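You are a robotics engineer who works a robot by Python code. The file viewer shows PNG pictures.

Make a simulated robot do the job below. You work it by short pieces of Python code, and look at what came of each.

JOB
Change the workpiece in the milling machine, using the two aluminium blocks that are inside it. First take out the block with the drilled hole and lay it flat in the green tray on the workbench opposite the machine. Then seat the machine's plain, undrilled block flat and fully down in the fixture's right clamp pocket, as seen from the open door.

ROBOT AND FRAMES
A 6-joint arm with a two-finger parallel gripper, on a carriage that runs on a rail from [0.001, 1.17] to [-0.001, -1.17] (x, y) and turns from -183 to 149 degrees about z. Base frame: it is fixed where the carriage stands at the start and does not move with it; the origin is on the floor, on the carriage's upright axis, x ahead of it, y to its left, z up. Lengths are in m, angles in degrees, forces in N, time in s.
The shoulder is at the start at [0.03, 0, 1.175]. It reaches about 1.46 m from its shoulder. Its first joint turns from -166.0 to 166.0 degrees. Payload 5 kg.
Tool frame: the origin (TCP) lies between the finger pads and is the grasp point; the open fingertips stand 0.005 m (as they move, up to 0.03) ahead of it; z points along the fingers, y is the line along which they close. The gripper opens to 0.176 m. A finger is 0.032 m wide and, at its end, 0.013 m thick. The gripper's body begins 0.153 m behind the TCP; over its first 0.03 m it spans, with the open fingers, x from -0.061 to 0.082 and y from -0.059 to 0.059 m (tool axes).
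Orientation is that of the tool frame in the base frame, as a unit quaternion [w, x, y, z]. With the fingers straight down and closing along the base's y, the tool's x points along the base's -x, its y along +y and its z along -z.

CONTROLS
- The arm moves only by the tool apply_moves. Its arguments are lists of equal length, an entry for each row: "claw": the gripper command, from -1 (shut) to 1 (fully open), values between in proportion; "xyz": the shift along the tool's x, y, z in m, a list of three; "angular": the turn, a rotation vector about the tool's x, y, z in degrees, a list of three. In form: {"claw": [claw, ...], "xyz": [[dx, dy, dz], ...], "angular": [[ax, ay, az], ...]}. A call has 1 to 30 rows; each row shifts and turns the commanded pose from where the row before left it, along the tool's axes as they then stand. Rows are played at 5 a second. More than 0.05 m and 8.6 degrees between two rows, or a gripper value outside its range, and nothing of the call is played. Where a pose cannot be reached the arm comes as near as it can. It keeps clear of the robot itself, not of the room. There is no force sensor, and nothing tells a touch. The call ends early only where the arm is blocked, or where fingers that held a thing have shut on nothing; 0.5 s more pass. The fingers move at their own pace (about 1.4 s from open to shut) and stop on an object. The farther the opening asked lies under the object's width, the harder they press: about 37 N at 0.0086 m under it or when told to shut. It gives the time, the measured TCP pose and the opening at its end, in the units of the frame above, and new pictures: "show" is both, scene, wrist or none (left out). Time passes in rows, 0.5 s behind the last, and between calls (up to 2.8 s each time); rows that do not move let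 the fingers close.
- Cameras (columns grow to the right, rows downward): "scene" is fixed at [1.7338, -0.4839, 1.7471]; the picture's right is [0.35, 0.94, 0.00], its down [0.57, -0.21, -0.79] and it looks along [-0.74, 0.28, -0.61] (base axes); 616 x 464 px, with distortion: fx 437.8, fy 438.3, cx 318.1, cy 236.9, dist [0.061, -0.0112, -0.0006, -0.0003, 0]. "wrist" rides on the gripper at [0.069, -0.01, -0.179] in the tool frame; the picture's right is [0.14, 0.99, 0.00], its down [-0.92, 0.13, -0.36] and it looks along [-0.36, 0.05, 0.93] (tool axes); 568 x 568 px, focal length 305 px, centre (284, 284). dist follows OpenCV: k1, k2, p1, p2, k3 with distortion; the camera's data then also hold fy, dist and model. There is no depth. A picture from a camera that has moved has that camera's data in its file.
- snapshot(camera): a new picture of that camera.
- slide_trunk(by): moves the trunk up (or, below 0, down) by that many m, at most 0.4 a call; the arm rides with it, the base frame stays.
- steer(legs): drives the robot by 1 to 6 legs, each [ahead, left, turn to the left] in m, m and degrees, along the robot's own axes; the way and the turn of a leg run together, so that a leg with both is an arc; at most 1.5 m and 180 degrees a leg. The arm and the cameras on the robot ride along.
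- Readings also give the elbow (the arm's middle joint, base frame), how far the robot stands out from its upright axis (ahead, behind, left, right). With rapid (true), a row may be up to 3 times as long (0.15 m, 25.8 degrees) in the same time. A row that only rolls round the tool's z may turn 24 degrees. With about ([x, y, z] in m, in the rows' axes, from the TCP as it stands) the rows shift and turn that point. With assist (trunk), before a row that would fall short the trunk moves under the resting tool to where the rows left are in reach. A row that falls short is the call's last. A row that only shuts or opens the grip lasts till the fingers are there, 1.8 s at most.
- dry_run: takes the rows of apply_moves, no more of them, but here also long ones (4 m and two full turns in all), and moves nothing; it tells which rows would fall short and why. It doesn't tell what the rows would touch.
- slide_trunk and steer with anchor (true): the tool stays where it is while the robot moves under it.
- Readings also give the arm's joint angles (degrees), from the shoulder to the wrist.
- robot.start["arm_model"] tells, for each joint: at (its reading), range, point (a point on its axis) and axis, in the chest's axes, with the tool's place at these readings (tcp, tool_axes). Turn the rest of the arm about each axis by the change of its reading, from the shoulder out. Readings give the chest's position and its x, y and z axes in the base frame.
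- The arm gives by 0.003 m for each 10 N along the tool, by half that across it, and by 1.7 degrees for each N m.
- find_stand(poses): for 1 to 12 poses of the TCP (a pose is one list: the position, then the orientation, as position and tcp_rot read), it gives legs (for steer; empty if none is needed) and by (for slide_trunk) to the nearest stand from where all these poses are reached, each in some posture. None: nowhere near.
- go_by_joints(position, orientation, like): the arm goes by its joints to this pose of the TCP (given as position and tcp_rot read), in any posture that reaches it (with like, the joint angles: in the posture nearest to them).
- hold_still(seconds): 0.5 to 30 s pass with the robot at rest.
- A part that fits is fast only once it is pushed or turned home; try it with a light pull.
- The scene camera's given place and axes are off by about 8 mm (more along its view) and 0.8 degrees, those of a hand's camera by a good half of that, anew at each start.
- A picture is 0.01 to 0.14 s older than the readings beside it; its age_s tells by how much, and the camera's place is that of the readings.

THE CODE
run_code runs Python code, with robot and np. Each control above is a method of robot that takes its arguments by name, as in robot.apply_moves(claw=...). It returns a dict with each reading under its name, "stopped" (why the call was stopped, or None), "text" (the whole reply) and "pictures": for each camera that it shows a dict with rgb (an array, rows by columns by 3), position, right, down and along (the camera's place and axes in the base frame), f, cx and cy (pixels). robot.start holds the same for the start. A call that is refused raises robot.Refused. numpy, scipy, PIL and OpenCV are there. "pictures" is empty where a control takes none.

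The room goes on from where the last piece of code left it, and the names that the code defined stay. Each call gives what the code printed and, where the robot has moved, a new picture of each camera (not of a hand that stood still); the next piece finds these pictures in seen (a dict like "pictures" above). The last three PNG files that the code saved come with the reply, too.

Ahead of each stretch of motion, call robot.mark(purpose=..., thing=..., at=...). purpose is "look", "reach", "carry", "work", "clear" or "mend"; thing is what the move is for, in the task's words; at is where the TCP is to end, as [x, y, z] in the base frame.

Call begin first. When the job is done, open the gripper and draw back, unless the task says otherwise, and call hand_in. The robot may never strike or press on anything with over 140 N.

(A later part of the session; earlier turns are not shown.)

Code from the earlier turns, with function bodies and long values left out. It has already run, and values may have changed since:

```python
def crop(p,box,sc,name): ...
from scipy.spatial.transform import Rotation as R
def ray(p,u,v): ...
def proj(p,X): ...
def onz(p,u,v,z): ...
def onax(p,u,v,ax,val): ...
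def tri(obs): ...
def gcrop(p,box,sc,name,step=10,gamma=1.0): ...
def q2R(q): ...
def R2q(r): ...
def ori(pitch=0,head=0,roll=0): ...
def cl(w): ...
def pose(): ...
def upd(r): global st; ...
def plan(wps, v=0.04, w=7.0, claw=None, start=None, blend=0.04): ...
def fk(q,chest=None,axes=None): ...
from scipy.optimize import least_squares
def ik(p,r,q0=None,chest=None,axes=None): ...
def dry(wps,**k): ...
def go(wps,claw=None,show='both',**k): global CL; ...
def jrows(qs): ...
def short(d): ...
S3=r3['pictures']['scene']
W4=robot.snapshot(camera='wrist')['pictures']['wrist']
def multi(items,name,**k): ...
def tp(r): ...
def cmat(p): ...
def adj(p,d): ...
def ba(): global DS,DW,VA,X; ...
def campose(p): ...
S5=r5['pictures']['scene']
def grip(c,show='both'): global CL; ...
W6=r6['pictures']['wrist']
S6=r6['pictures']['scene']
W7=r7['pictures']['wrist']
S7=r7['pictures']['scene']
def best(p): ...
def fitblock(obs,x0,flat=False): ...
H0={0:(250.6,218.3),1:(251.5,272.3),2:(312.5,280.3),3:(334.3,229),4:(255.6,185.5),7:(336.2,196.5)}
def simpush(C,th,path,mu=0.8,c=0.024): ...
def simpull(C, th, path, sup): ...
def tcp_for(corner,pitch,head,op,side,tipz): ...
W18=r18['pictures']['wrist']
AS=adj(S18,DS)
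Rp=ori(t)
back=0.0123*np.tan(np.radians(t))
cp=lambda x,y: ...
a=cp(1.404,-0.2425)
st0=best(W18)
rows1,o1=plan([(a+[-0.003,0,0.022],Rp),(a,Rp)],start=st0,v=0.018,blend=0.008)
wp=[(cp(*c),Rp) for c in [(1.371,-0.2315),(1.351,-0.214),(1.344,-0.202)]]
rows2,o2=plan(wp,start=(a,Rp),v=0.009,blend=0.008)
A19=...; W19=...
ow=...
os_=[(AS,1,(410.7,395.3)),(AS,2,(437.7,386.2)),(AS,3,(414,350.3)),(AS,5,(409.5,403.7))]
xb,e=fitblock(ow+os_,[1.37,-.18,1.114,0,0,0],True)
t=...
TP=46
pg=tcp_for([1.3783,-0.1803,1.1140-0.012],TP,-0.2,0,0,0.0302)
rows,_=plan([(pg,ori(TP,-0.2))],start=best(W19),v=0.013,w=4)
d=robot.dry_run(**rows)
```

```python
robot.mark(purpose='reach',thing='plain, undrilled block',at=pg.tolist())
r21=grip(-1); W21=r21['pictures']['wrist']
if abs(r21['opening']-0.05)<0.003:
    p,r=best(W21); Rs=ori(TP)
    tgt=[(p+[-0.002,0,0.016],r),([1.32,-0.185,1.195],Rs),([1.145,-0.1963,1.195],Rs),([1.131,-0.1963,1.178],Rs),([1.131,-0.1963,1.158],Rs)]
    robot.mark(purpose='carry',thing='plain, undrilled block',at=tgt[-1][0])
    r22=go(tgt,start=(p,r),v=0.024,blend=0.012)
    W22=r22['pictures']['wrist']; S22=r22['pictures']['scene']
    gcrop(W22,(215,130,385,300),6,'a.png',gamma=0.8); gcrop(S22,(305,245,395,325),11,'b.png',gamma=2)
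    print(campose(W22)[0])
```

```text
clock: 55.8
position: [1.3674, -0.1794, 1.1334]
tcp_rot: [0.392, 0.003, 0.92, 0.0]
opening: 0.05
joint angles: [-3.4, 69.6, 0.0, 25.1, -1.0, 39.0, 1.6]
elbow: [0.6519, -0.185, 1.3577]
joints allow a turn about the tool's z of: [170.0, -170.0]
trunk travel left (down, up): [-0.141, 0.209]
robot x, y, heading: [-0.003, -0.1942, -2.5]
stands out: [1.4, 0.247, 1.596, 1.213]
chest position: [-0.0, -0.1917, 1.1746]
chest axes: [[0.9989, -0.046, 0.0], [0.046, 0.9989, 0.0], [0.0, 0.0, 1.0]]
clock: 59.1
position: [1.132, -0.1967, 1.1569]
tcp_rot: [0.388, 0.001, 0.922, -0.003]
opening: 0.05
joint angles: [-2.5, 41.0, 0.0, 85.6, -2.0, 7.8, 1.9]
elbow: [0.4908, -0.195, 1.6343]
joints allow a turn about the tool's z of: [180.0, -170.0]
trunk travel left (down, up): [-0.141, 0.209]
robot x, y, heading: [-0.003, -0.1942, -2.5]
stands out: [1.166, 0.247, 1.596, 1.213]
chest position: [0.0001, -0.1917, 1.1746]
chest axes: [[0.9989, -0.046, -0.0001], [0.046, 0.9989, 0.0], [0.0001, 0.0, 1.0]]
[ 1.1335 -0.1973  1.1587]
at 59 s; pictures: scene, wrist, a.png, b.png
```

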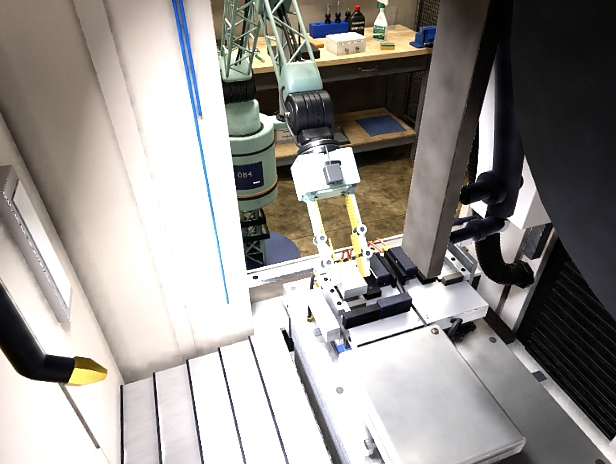

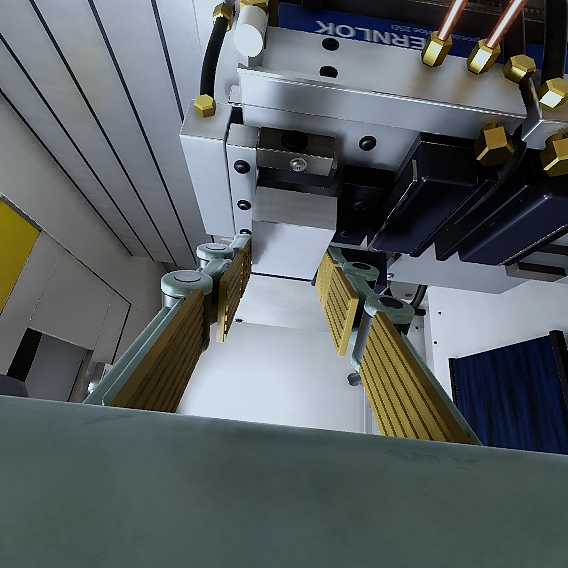

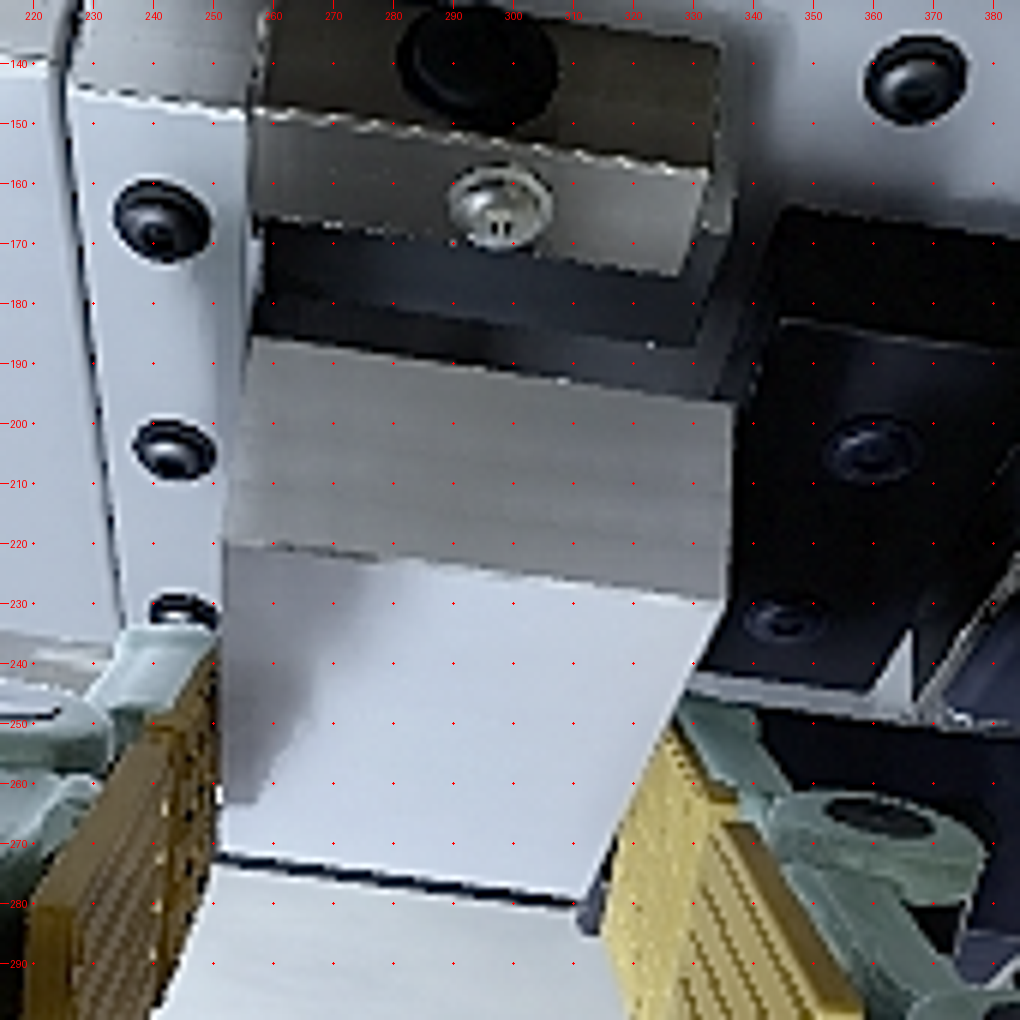

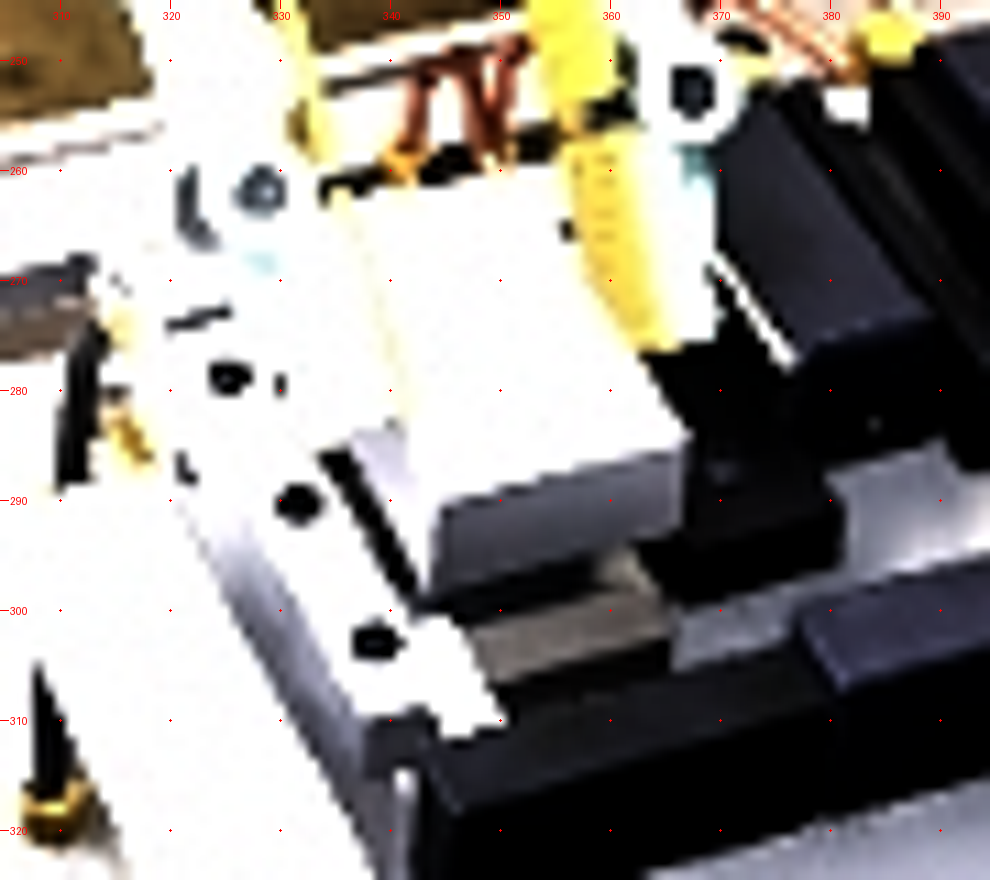

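```python
F={'s1':{'4':(238,177.2),'6':(235.7,193),'7':(256.5,102.3),'22':(241.5,166.3)},
's2':{'4':(239.8,208.8),'6':(238.5,228.3),'7':(256.5,144.8),'22':(243.4,204.5)},
's3':{'4':(241.2,233),'7':(256.2,177)},
'bs':{'4':(342,158.3),'6':(365.2,169.2),'7':(364,80.8),'22':(367.1,142.8)},
'j1':{'4':(338.3,209),'6':(358.3,229.4),'7':(358,141.3),'22':(360,204.7)},
'j2':{'4':(328.3,232.8),'7':(345.7,174.2),'22':(345.2,232.7)},
'st':{'4':(284.6,175.6),'6':(293.6,191.2),'7':(304.6,97.8),'22':(297.9,163.9)},
'fr':{'4':(312.5,171),'6':(329.3,186),'7':(334.5,91),'22':(332.7,158)},
'rr':{'4':(309.3,185.2),'6':(324.3,202.2),'7':(330,110),'22':(327.8,175.8)},
'jf':{'4':(324.5,191),'6':(342.3,208.5),'7':(344,117.8),'22':(344.2,182.7)},
'sf':{'4':(225,159.8),'6':(218.5,171.7),'7':(244,78.5),'22':(226,144.2)}}
VV={'4':adj(W4,DW),'6':adj(W6,DW),'7':adj(W7,DW),'22':adj(W22,DW)}
def lba(F,VV):
    ks=list(F); vs=list(VV); n=6*len(vs)
    x0=np.r_[np.zeros(n),np.concatenate([tri([(VV[v],*uv) for v,uv in F[k].items()])[0] for k in ks])]
    cams=lambda x:{v:adj(VV[v],x[6*i:6*i+6]) for i,v in enumerate(vs)}
    def f(x):
        c=cams(x); res=[(x[:n].reshape(-1,6)/([.001]*3+[.002]*3)).ravel()]
        for k,P in zip(ks,x[n:].reshape(-1,3)):
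            for v,uv in F[k].items(): res.append((proj(c[v],P)-uv)/.25)
        return np.concatenate(res)
    s=least_squares(f,x0,x_scale=.001,loss='soft_l1'); print('rms',np.sqrt(np.mean(s.fun**2)))
    return cams(s.x),dict(zip(ks,s.x[n:].reshape(-1,3)))
C,XF=lba(F,VV)
for k in XF: print(k,XF[k])
H1={0:(251.2,219.3),1:(251.6,271.5),2:(312,279.6),3:(335.2,230.2),4:(256.3,185.5),7:(336.6,196.7)}
b0=fitblock([(C['6'],i,uv) for i,uv in H0.items()],[1.14,-0.196,1.118,0,0,0]); b1=fitblock([(C['22'],i,uv) for i,uv in H1.items()],[1.14,-0.196,1.138,0,0,0]); print(b0,b1,b1[0]-b0[0],sep='\n')
zt=XF['rr'][2]
print('rear stop',onz(C['7'],266,179.3,zt),onz(C['7'],311.5,185,zt),'front stop',onz(C['7'],270,101.5,zt),'side',onz(C['7'],269,102,zt),onz(C['7'],265,180,zt),'jaw',onz(C['7'],324.5,183.5,XF['jf'][2]))
# scene check of the rear top edge
dz=b1[0][2]-b0[0][2]
print(onz(AS,344,296.5,1.118),onz(AS,366.5,290.5,1.118),onz(AS,344.3,290.5,1.118+dz),onz(AS,367.3,284.7,1.118+dz))
```

```text
rms 0.5373043089418457
s1 [ 1.0995 -0.2321  1.1044]
s2 [ 1.1366 -0.2321  1.1048]
s3 [ 1.1723 -0.2319  1.106 ]
bs [ 1.0846 -0.1594  1.0868]
j1 [ 1.1197 -0.1522  1.1039]
j2 [ 1.156  -0.1522  1.1034]
st [ 1.0908 -0.1987  1.1046]
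fr [ 1.0836 -0.1798  1.1036]
rr [ 1.0973 -0.1797  1.104 ]
jf [ 1.103  -0.1676  1.1022]
sf [ 1.0839 -0.2403  1.1046]
(array([ 1.1419, -0.1965,  1.1173, -0.0252, -0.1554, -0.2804]), array([-0.1,  0.1,  0.1,  0.3, -0.1, -0.1,  0.1,  0.6,  0.5, -0.5, -0.6,
       -0.5]))
(array([ 1.1431, -0.1969,  1.1367, -0.4685,  0.3509, -0.6315]), array([-0. , -0. , -0.1,  0.3,  0.2, -0.2, -0.1,  0.4,  0.3, -0.2, -0.3,
       -0.2]))
[ 0.0012 -0.0004  0.0194 -0.4434  0.5064 -0.3511]
rear stop [ 1.1757 -0.2228  1.104 ] [ 1.1748 -0.1797  1.104 ] front stop [ 1.0977 -0.2226  1.104 ] side [ 1.0982 -0.2233  1.104 ] [ 1.1768 -0.2238  1.104 ] jaw [ 1.1724 -0.1678  1.1022]
[ 1.178  -0.2213  1.118 ] [ 1.1782 -0.1717  1.118 ] [ 1.1804 -0.2224  1.1374] [ 1.1812 -0.1728  1.1374]
at 59 s; pictures: none, as the robot has not moved
```

```python
print('rear stop front corner',tri([(AS,363.3,298),(C['7'],311.5,185)]))
print('front stop rear corner',tri([(AS,344,273),(C['7'],330,110),(C['22'],327.8,175.8)]), tri([(AS,329,277),(C['7'],270,101.5),(C['22'],256.5,165.5)]))
print('front ledge',tri([(AS,353.3,280.7),(C['7'],332,126.5),(C['22'],330,187.5)]))
for z in [1.092,1.094]: print('rear stop foot',onz(C['7'],266.5,172.3,z),onz(C['7'],312.5,178.5,z))
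print('jaw rear',tri([(AS,366,294.5),(C['7'],324.5,183.5)]))
gcrop(W7,(255,140,335,200),12,'a.png'); gcrop(S7,(322,262,374,314),18,'b.png',gamma=2)
```

```text
rear stop front corner (array([ 1.1795, -0.1787,  1.1   ]), [array([-0.2,  0. ]), array([0.4, 0.2])])
front stop rear corner (array([ 1.0978, -0.1817,  1.1023]), [array([ 2.1, -0.8]), array([-2.9, -1.4]), array([-3.6, -2.1])]) (array([ 1.0991, -0.2228,  1.1024]), [array([-0.2, -0. ]), array([-0.1,  0.3]), array([0.8, 0. ])])
front ledge (array([ 1.1191, -0.1735,  1.0932]), [array([-0., -0.]), array([0. , 0.4]), array([ 0.1, -0.4])])
rear stop foot [ 1.1795 -0.2237  1.092 ] [ 1.1791 -0.1787  1.092 ]
rear stop foot [ 1.1774 -0.2235  1.094 ] [ 1.177  -0.1789  1.094 ]
jaw rear (array([ 1.1732, -0.1684,  1.1011]), [array([ 0.4, -0.2]), array([-0.7, -0.4])])
at 59 s; pictures: a.png, b.png
```

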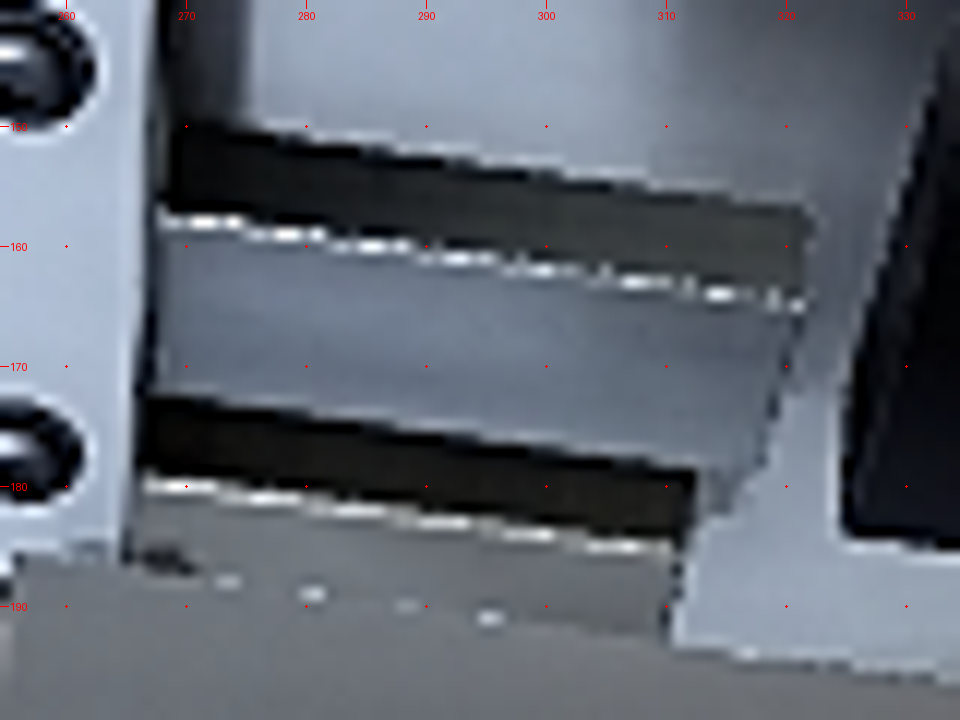

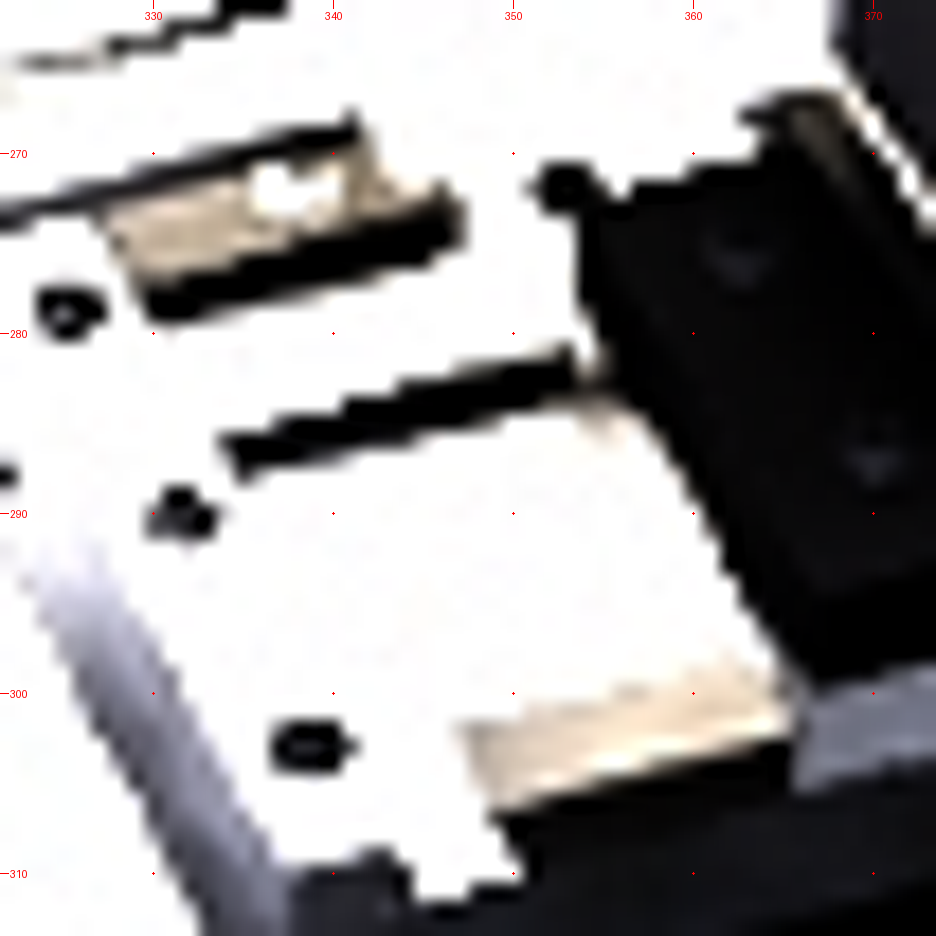

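```python
p,r=best(W22); dR=R.from_euler('zyx',[0.35,-0.4,0.35],degrees=True); cb=p+np.array([0.010,0,-0.040])
p1=cb+dR.apply(p-cb)+[-0.0028,0.0006,0]; r1_=dR*r
seq=[(p1+[0,0,-0.002],r1_),(p1+[0,0,-0.005],r1_),(p1+[0,0,-0.009],r1_),(p1+[0,0,-0.013],r1_),(p1+[0,0,-0.017],r1_),(p1+[0,0,-0.0203],r1_)]
rows={'claw':[],'xyz':[],'angular':[]}; a,b=p,r
for pp,rr in seq:
    rows['xyz'].append(b.inv().apply(pp-a).tolist()); rows['angular'].append((b.inv()*rr).as_rotvec(degrees=True).tolist()); rows['claw'].append(-1); a,b=pp,rr
d=robot.dry_run(**rows); print(d['text'])
if not short(d):
    robot.mark(purpose='carry',thing='plain, undrilled block',at=seq[-1][0].tolist())
    r23=upd(robot.apply_moves(**rows,show='both')); W23=r23['pictures']['wrist']; S23=r23['pictures']['scene']
    multi([(W6,(215,160,375,300),4),(W23,(215,160,375,300),4)],'a.png',gamma=0.8)
    multi([(S6,(320,262,380,314),10),(S23,(320,262,380,314),10)],'b.png',gamma=2)
    gcrop(W23,(205,155,385,305),6,'c.png',gamma=0.8)
```

```text
every row is in reach
clock: 60.6
position: [1.1279, -0.1943, 1.138]
tcp_rot: [0.394, -0.001, 0.919, 0.002]
opening: 0.05
joint angles: [-2.4, 41.6, 0.0, 87.5, 4.2, 4.6, -4.4]
elbow: [0.4949, -0.1949, 1.6318]
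joints allow a turn about the tool's z of: [190.0, -170.0]
trunk travel left (down, up): [-0.141, 0.209]
robot x, y, heading: [-0.003, -0.1942, -2.5]
stands out: [1.162, 0.247, 1.596, 1.213]
chest position: [-0.0, -0.1917, 1.1746]
chest axes: [[0.9989, -0.0459, 0.0], [0.0459, 0.9989, 0.0], [0.0, 0.0, 1.0]]
at 61 s; pictures: scene, wrist, a.png, b.png, c.png
```

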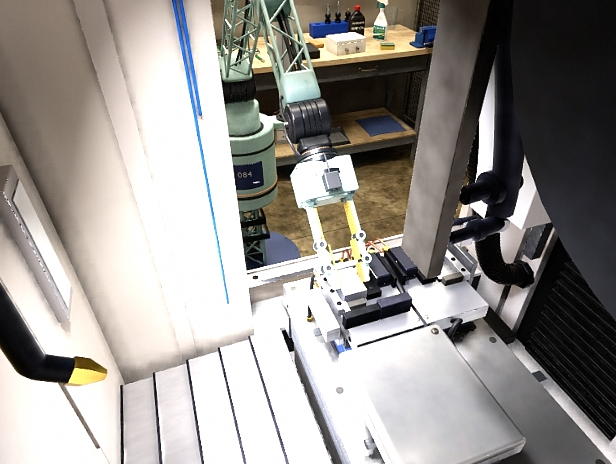

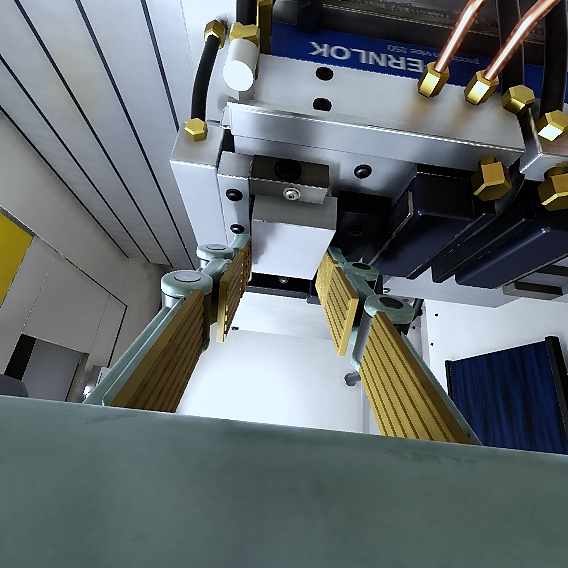

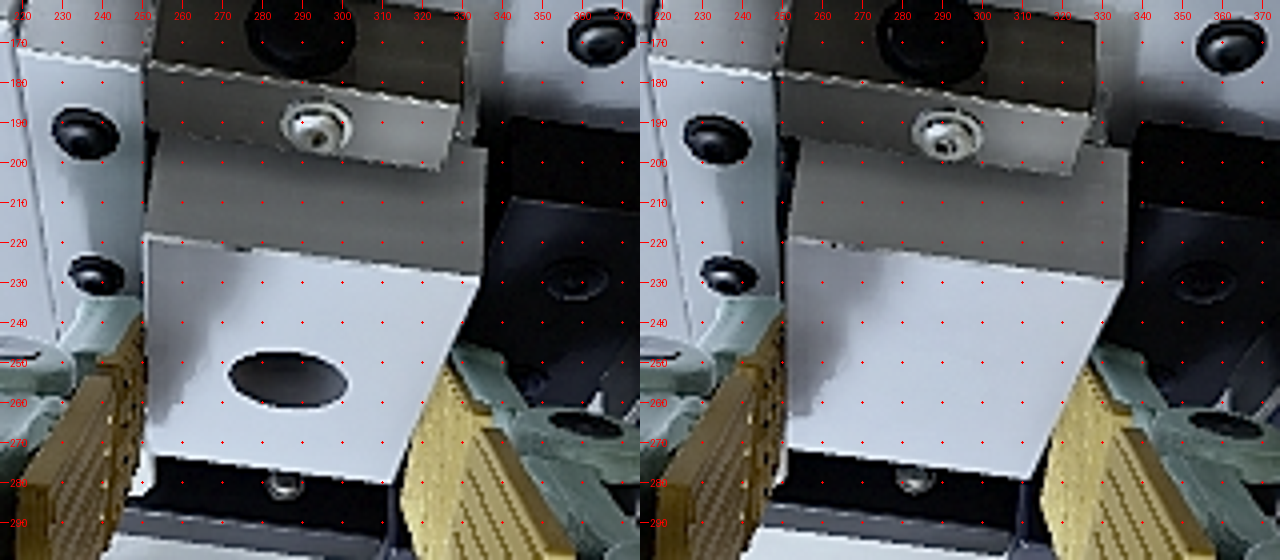

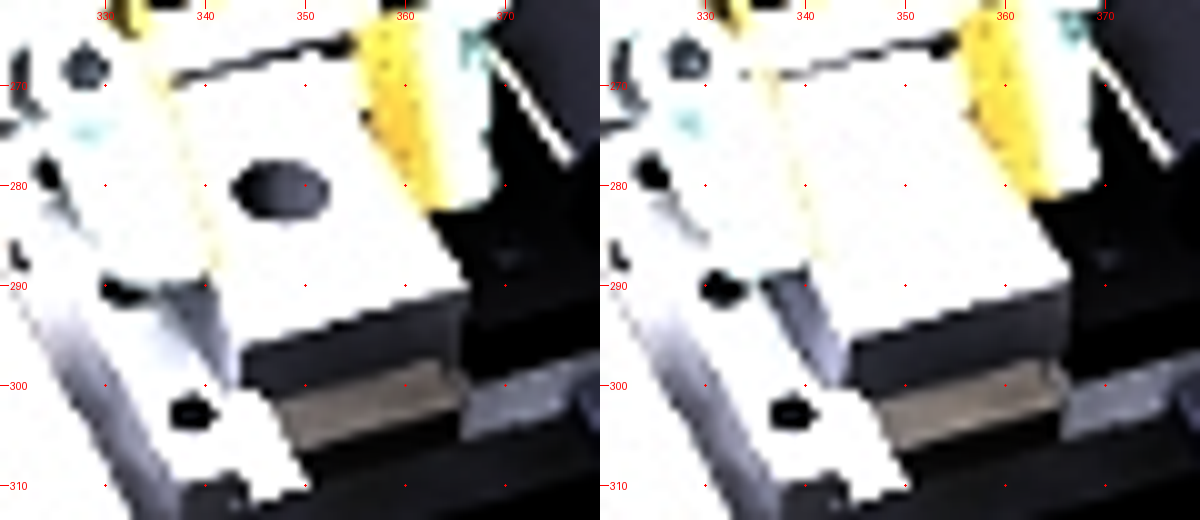

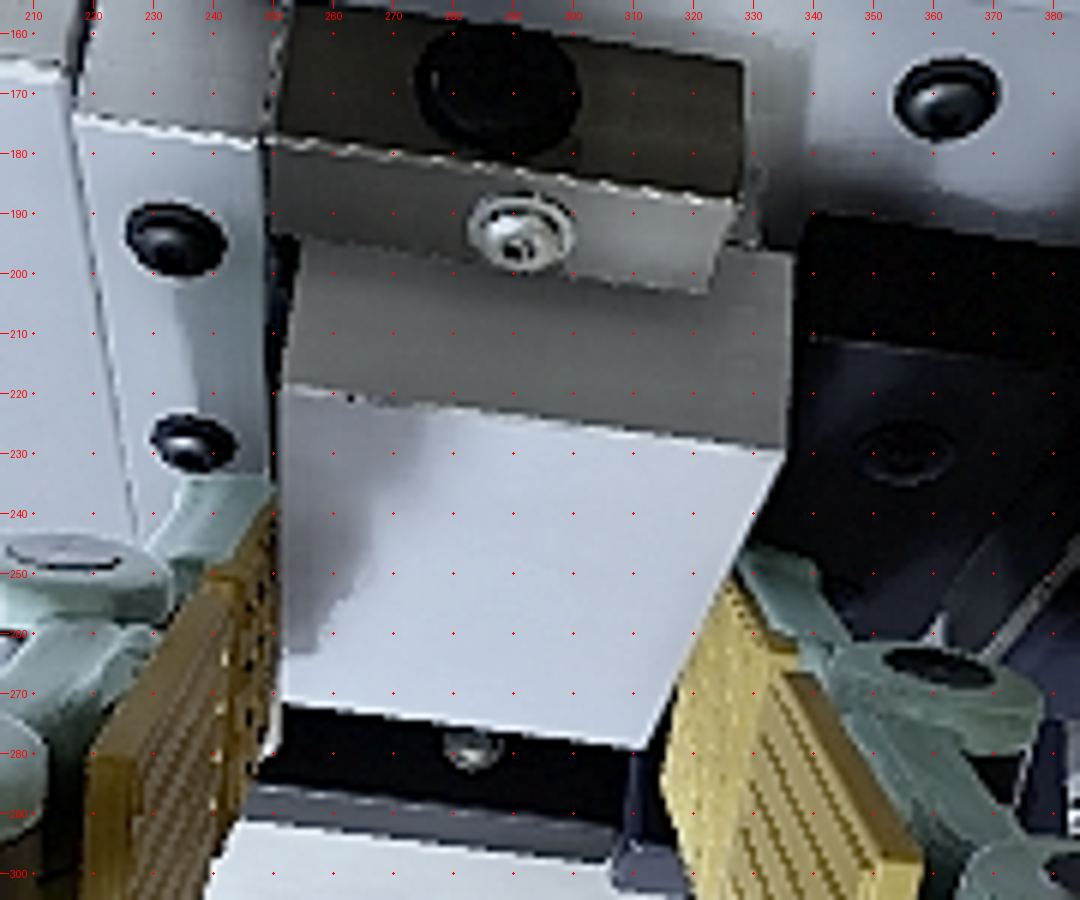

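```python
for k,uv in {'s1':(233.9,194.4),'s2':(236.7,228.3),'bs':(362.4,171),'j1':(355.3,230),'st':(291.3,193.1),'fr':(326.7,188.3),'rr':(321.8,203.5),'jf':(339,210),'sf':(216.8,173.8)}.items(): F[k]['23']=uv
VV['23']=adj(W23,DW); C,XF=lba(F,VV)
b0=fitblock([(C['6'],i,uv) for i,uv in H0.items()],[1.14,-0.196,1.118,0,0,0]); b1=fitblock([(C['23'],i,uv) for i,uv in H1.items()],[1.14,-0.196,1.118,0,0,0]); print(b0[0],b1[0],b1[0]-b0[0],sep='\n')
```

```text
rms 0.5158351938550839
[ 1.142  -0.1965  1.1174 -0.027  -0.1642 -0.2765]
[ 1.1398 -0.1949  1.1185 -0.0978 -0.38   -0.3376]
[-0.0022  0.0016  0.001  -0.0708 -0.2158 -0.0611]
at 61 s; pictures: none, as the robot has not moved
```

```python
p,r=pose()
robot.mark(purpose='work',thing='plain, undrilled block',at=(p+[0,-0.0005,-0.0015]).tolist())
r24=upd(robot.apply_moves(claw=[-1],xyz=[r.inv().apply([0,-0.0005,-0.0015]).tolist()],angular=[[0,0,0]],show='both')); W24=r24['pictures']['wrist']
robot.mark(purpose='clear',thing='plain, undrilled block',at=[0.72,-0.194,1.35])
r25=grip(cl(0.070)); W25=r25['pictures']['wrist']; S25=r25['pictures']['scene']
multi([(W24,(215,160,375,300),4),(W25,(215,160,375,300),4)],'a.png',gamma=0.8)
multi([(S5,(320,262,380,314),10),(S25,(320,262,380,314),10)],'b.png',gamma=2)
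gcrop(W25,(205,155,385,305),6,'c.png',gamma=0.8)
```

```text
clock: 60.8
position: [1.128, -0.1943, 1.138]
tcp_rot: [0.393, -0.001, 0.919, 0.002]
opening: 0.05
joint angles: [-2.4, 41.6, 0.0, 87.5, 4.2, 4.7, -4.4]
elbow: [0.4949, -0.1949, 1.6318]
joints allow a turn about the tool's z of: [190.0, -170.0]
trunk travel left (down, up): [-0.141, 0.209]
robot x, y, heading: [-0.003, -0.1942, -2.5]
stands out: [1.162, 0.247, 1.596, 1.213]
chest position: [-0.0001, -0.1917, 1.1746]
chest axes: [[0.9989, -0.046, 0.0001], [0.046, 0.9989, 0.0], [-0.0001, 0.0, 1.0]]
clock: 61.6
position: [1.1292, -0.1947, 1.1373]
tcp_rot: [0.394, -0.002, 0.919, 0.001]
opening: 0.0696
joint angles: [-2.5, 41.6, 0.0, 87.6, 4.0, 4.4, -4.3]
elbow: [0.4952, -0.1952, 1.6289]
joints allow a turn about the tool's z of: [190.0, -170.0]
trunk travel left (down, up): [-0.141, 0.209]
robot x, y, heading: [-0.003, -0.1942, -2.5]
stands out: [1.162, 0.247, 1.596, 1.213]
chest position: [-0.0001, -0.1917, 1.1746]
chest axes: [[0.9989, -0.0459, 0.0001], [0.0459, 0.9989, -0.0001], [-0.0001, 0.0001, 1.0]]
at 62 s; pictures: scene, wrist, a.png, b.png, c.png
```

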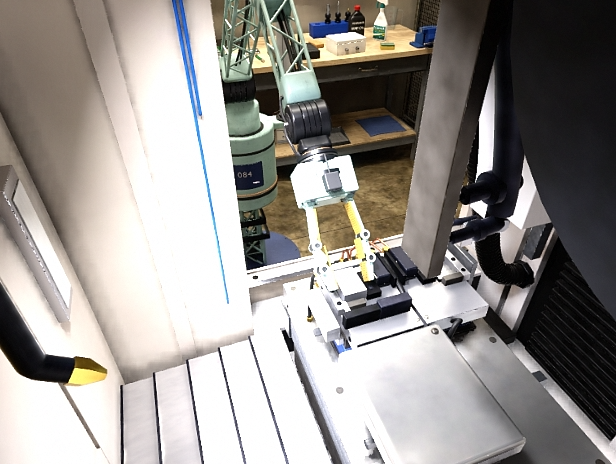

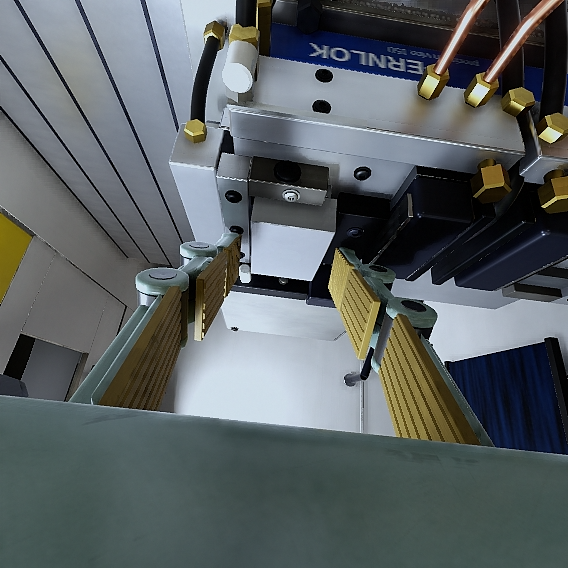

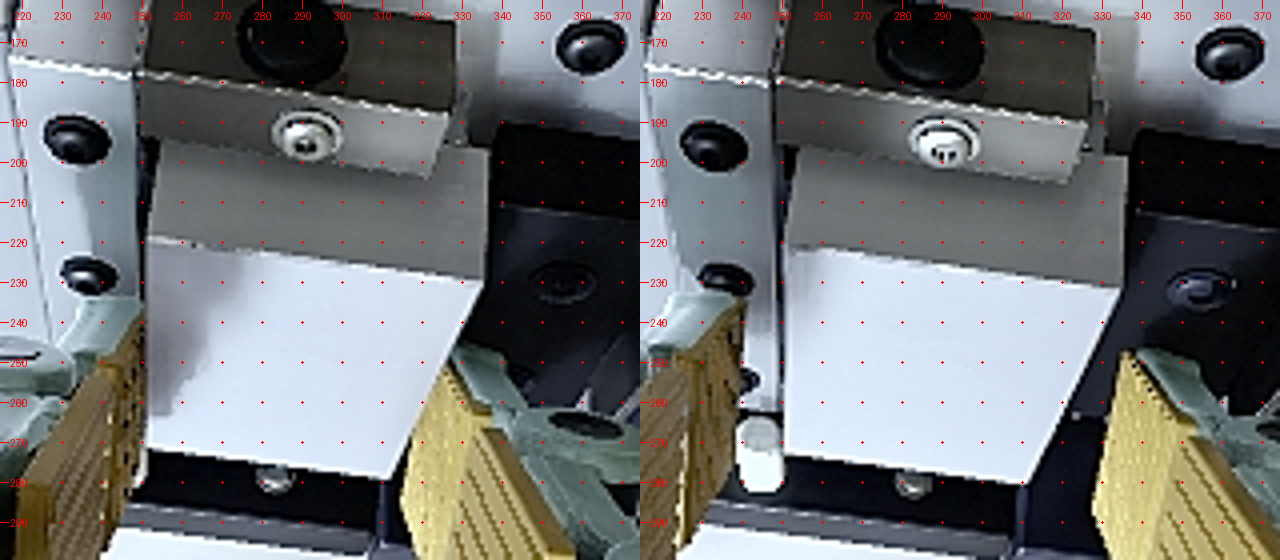

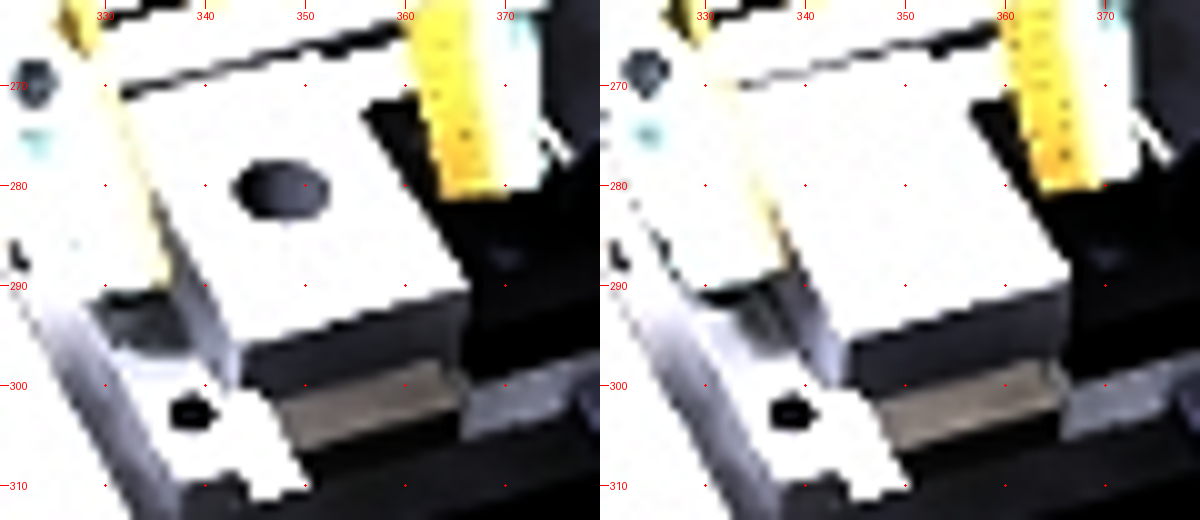

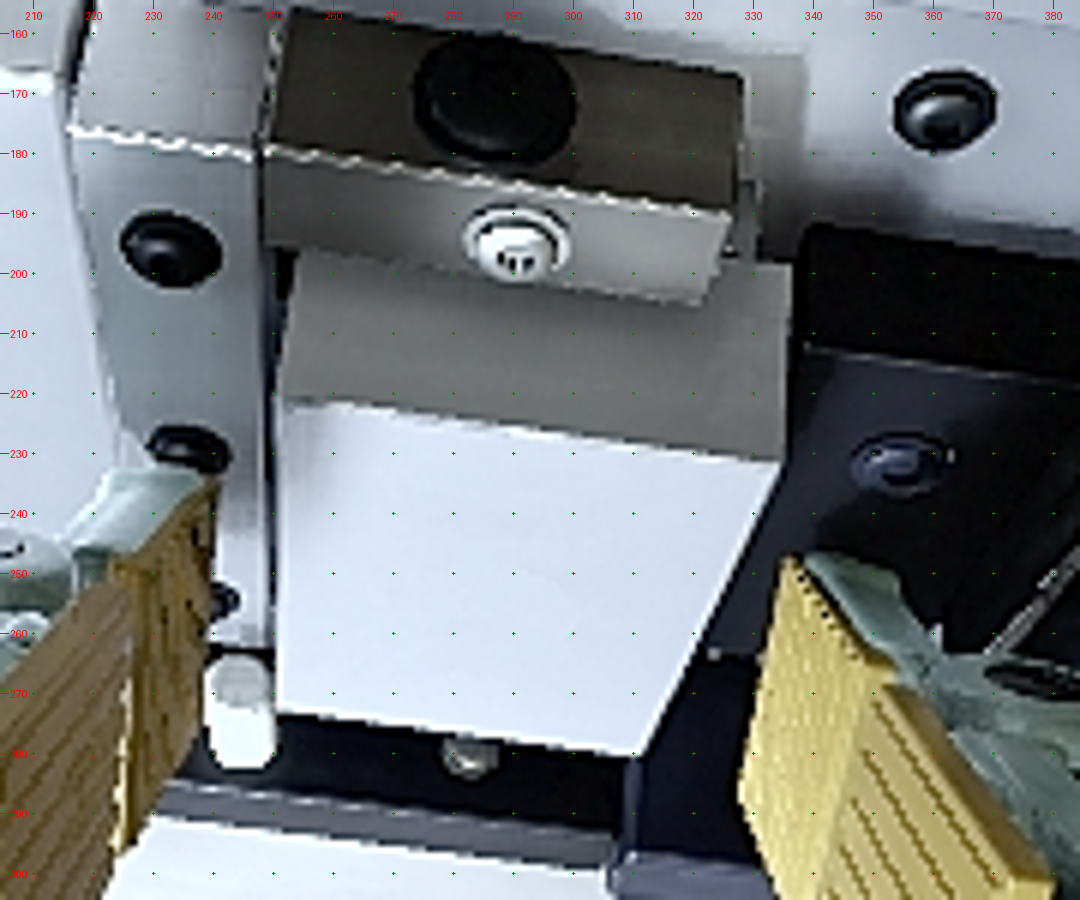

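```python
for k,uv in {'s1':(232.8,196),'bs':(362,173),'j1':(354.5,231.8),'st':(290.7,195),'fr':(326.3,190.2),'rr':(321,205.4),'jf':(338.3,212),'sf':(215.8,175.8)}.items(): F[k]['25']=uv
VV['25']=adj(W25,DW); C,XF=lba(F,VV)
o0=[(C['6'],i,H0[i]) for i in range(4)]+[(AS,1,(343.5,296)),(AS,2,(366.5,289.9))]
o1=[(C['25'],i,uv) for i,uv in enumerate([(250.3,220.7),(250.6,273),(311.3,280.8),(334.8,231.8)])]+[(AS,1,(344,295.6)),(AS,2,(366.7,289.4))]
b0=fitblock(o0,[1.14,-0.196,1.118,0,0,0])[0]; b1=fitblock(o1,[1.14,-0.196,1.118,0,0,0])[0]; print(b0,b1,b1-b0,sep='\n')
if abs(b1[2]-b0[2])<0.0015 and np.abs(b1[4:]-b0[4:]).max()<1.5:
    p,r=pose()
    rows,_=plan([(p+[-0.004,0,0.05],ori(45.5)),([0.70,-0.194,1.345],ori(45))],v=0.04,blend=0.02)
    for i in range(4,len(rows['claw'])): rows['claw'][i]=1.0
    d=robot.dry_run(**rows); print(d['text'])
    if not short(d):
        robot.mark(purpose='clear',thing='plain, undrilled block',at=[0.70,-0.194,1.345])
        r26=upd(robot.apply_moves(**rows,show='both')); CL=1.0
        S26=r26['pictures']['scene']; W26=r26['pictures']['wrist']
        multi([(S3,(305,240,415,335),5),(S26,(305,240,415,335),5)],'a.png',gamma=2)
        c=proj(adj(W26,DW),[1.14,-0.196,1.11]).astype(int); gcrop(W26,(c[0]-45,c[1]-40,c[0]+45,c[1]+40),10,'b.png')
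```

```text
rms 0.5170565265227329
[ 1.1401 -0.1965  1.1181 -0.0366 -0.0168 -0.3703]
[ 1.1389 -0.1948  1.1183 -0.2489 -0.4286 -0.5812]
[-0.0013  0.0017  0.0003 -0.2123 -0.4118 -0.2109]
every row is in reach
clock: 64.9
position: [0.699, -0.1979, 1.3459]
tcp_rot: [0.385, 0.001, 0.923, 0.0]
opening: 0.1756
joint angles: [-2.1, -1.4, 0.0, 128.3, 2.6, 7.8, -2.9]
elbow: [0.0586, -0.1953, 1.8232]
joints allow a turn about the tool's z of: [180.0, -170.0]
trunk travel left (down, up): [-0.141, 0.209]
robot x, y, heading: [-0.003, -0.1942, -2.5]
stands out: [0.718, 0.247, 1.596, 1.213]
chest position: [0.0003, -0.1917, 1.1746]
chest axes: [[0.9989, -0.046, -0.0003], [0.046, 0.9989, -0.0001], [0.0003, 0.0001, 1.0]]
at 65 s; pictures: scene, wrist, a.png, b.png
```

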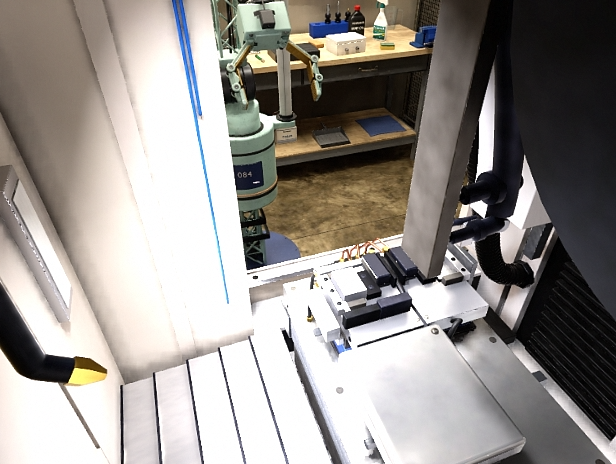

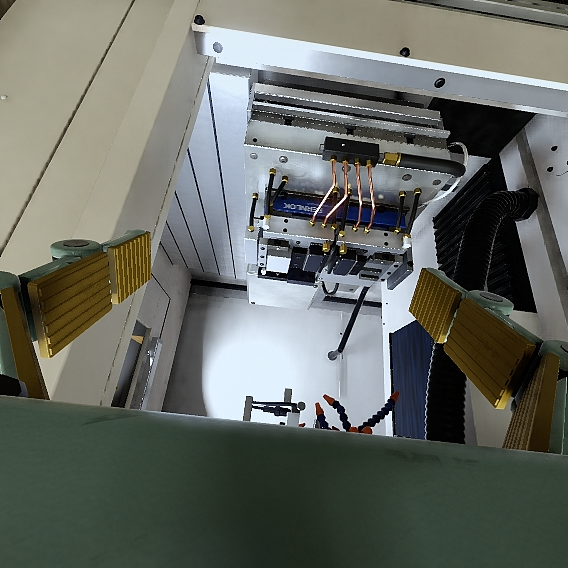

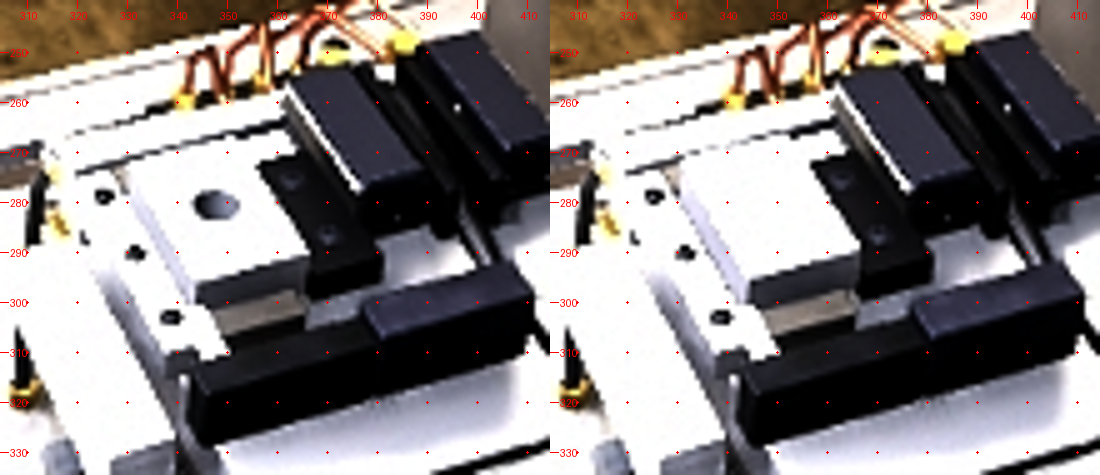

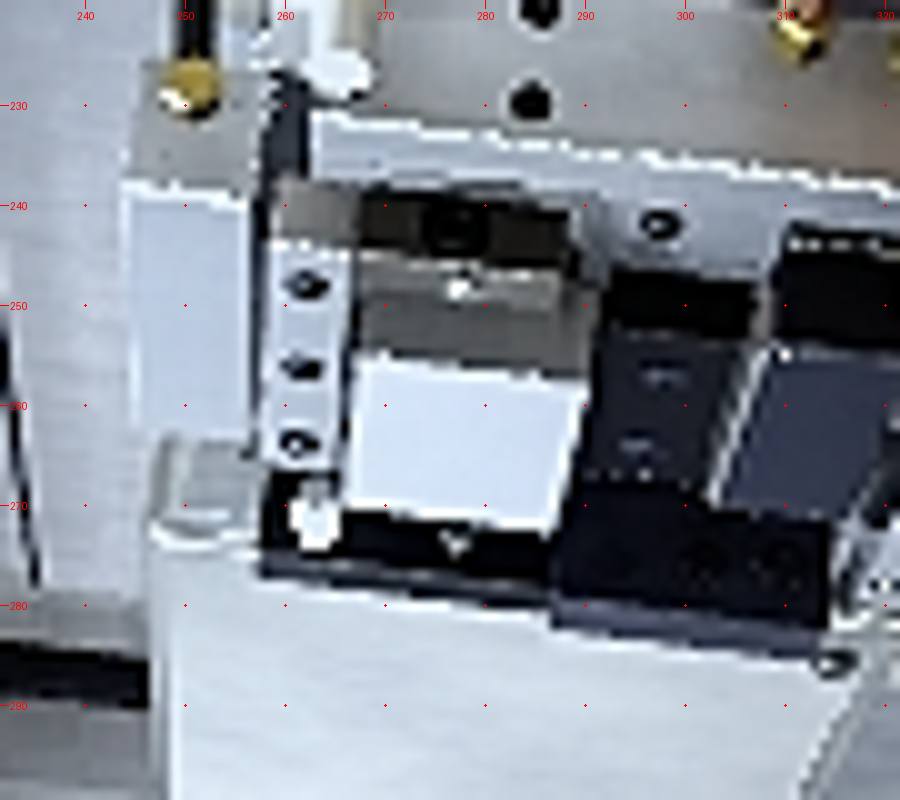

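Request:
hand_in()

```text
Handed in.
```

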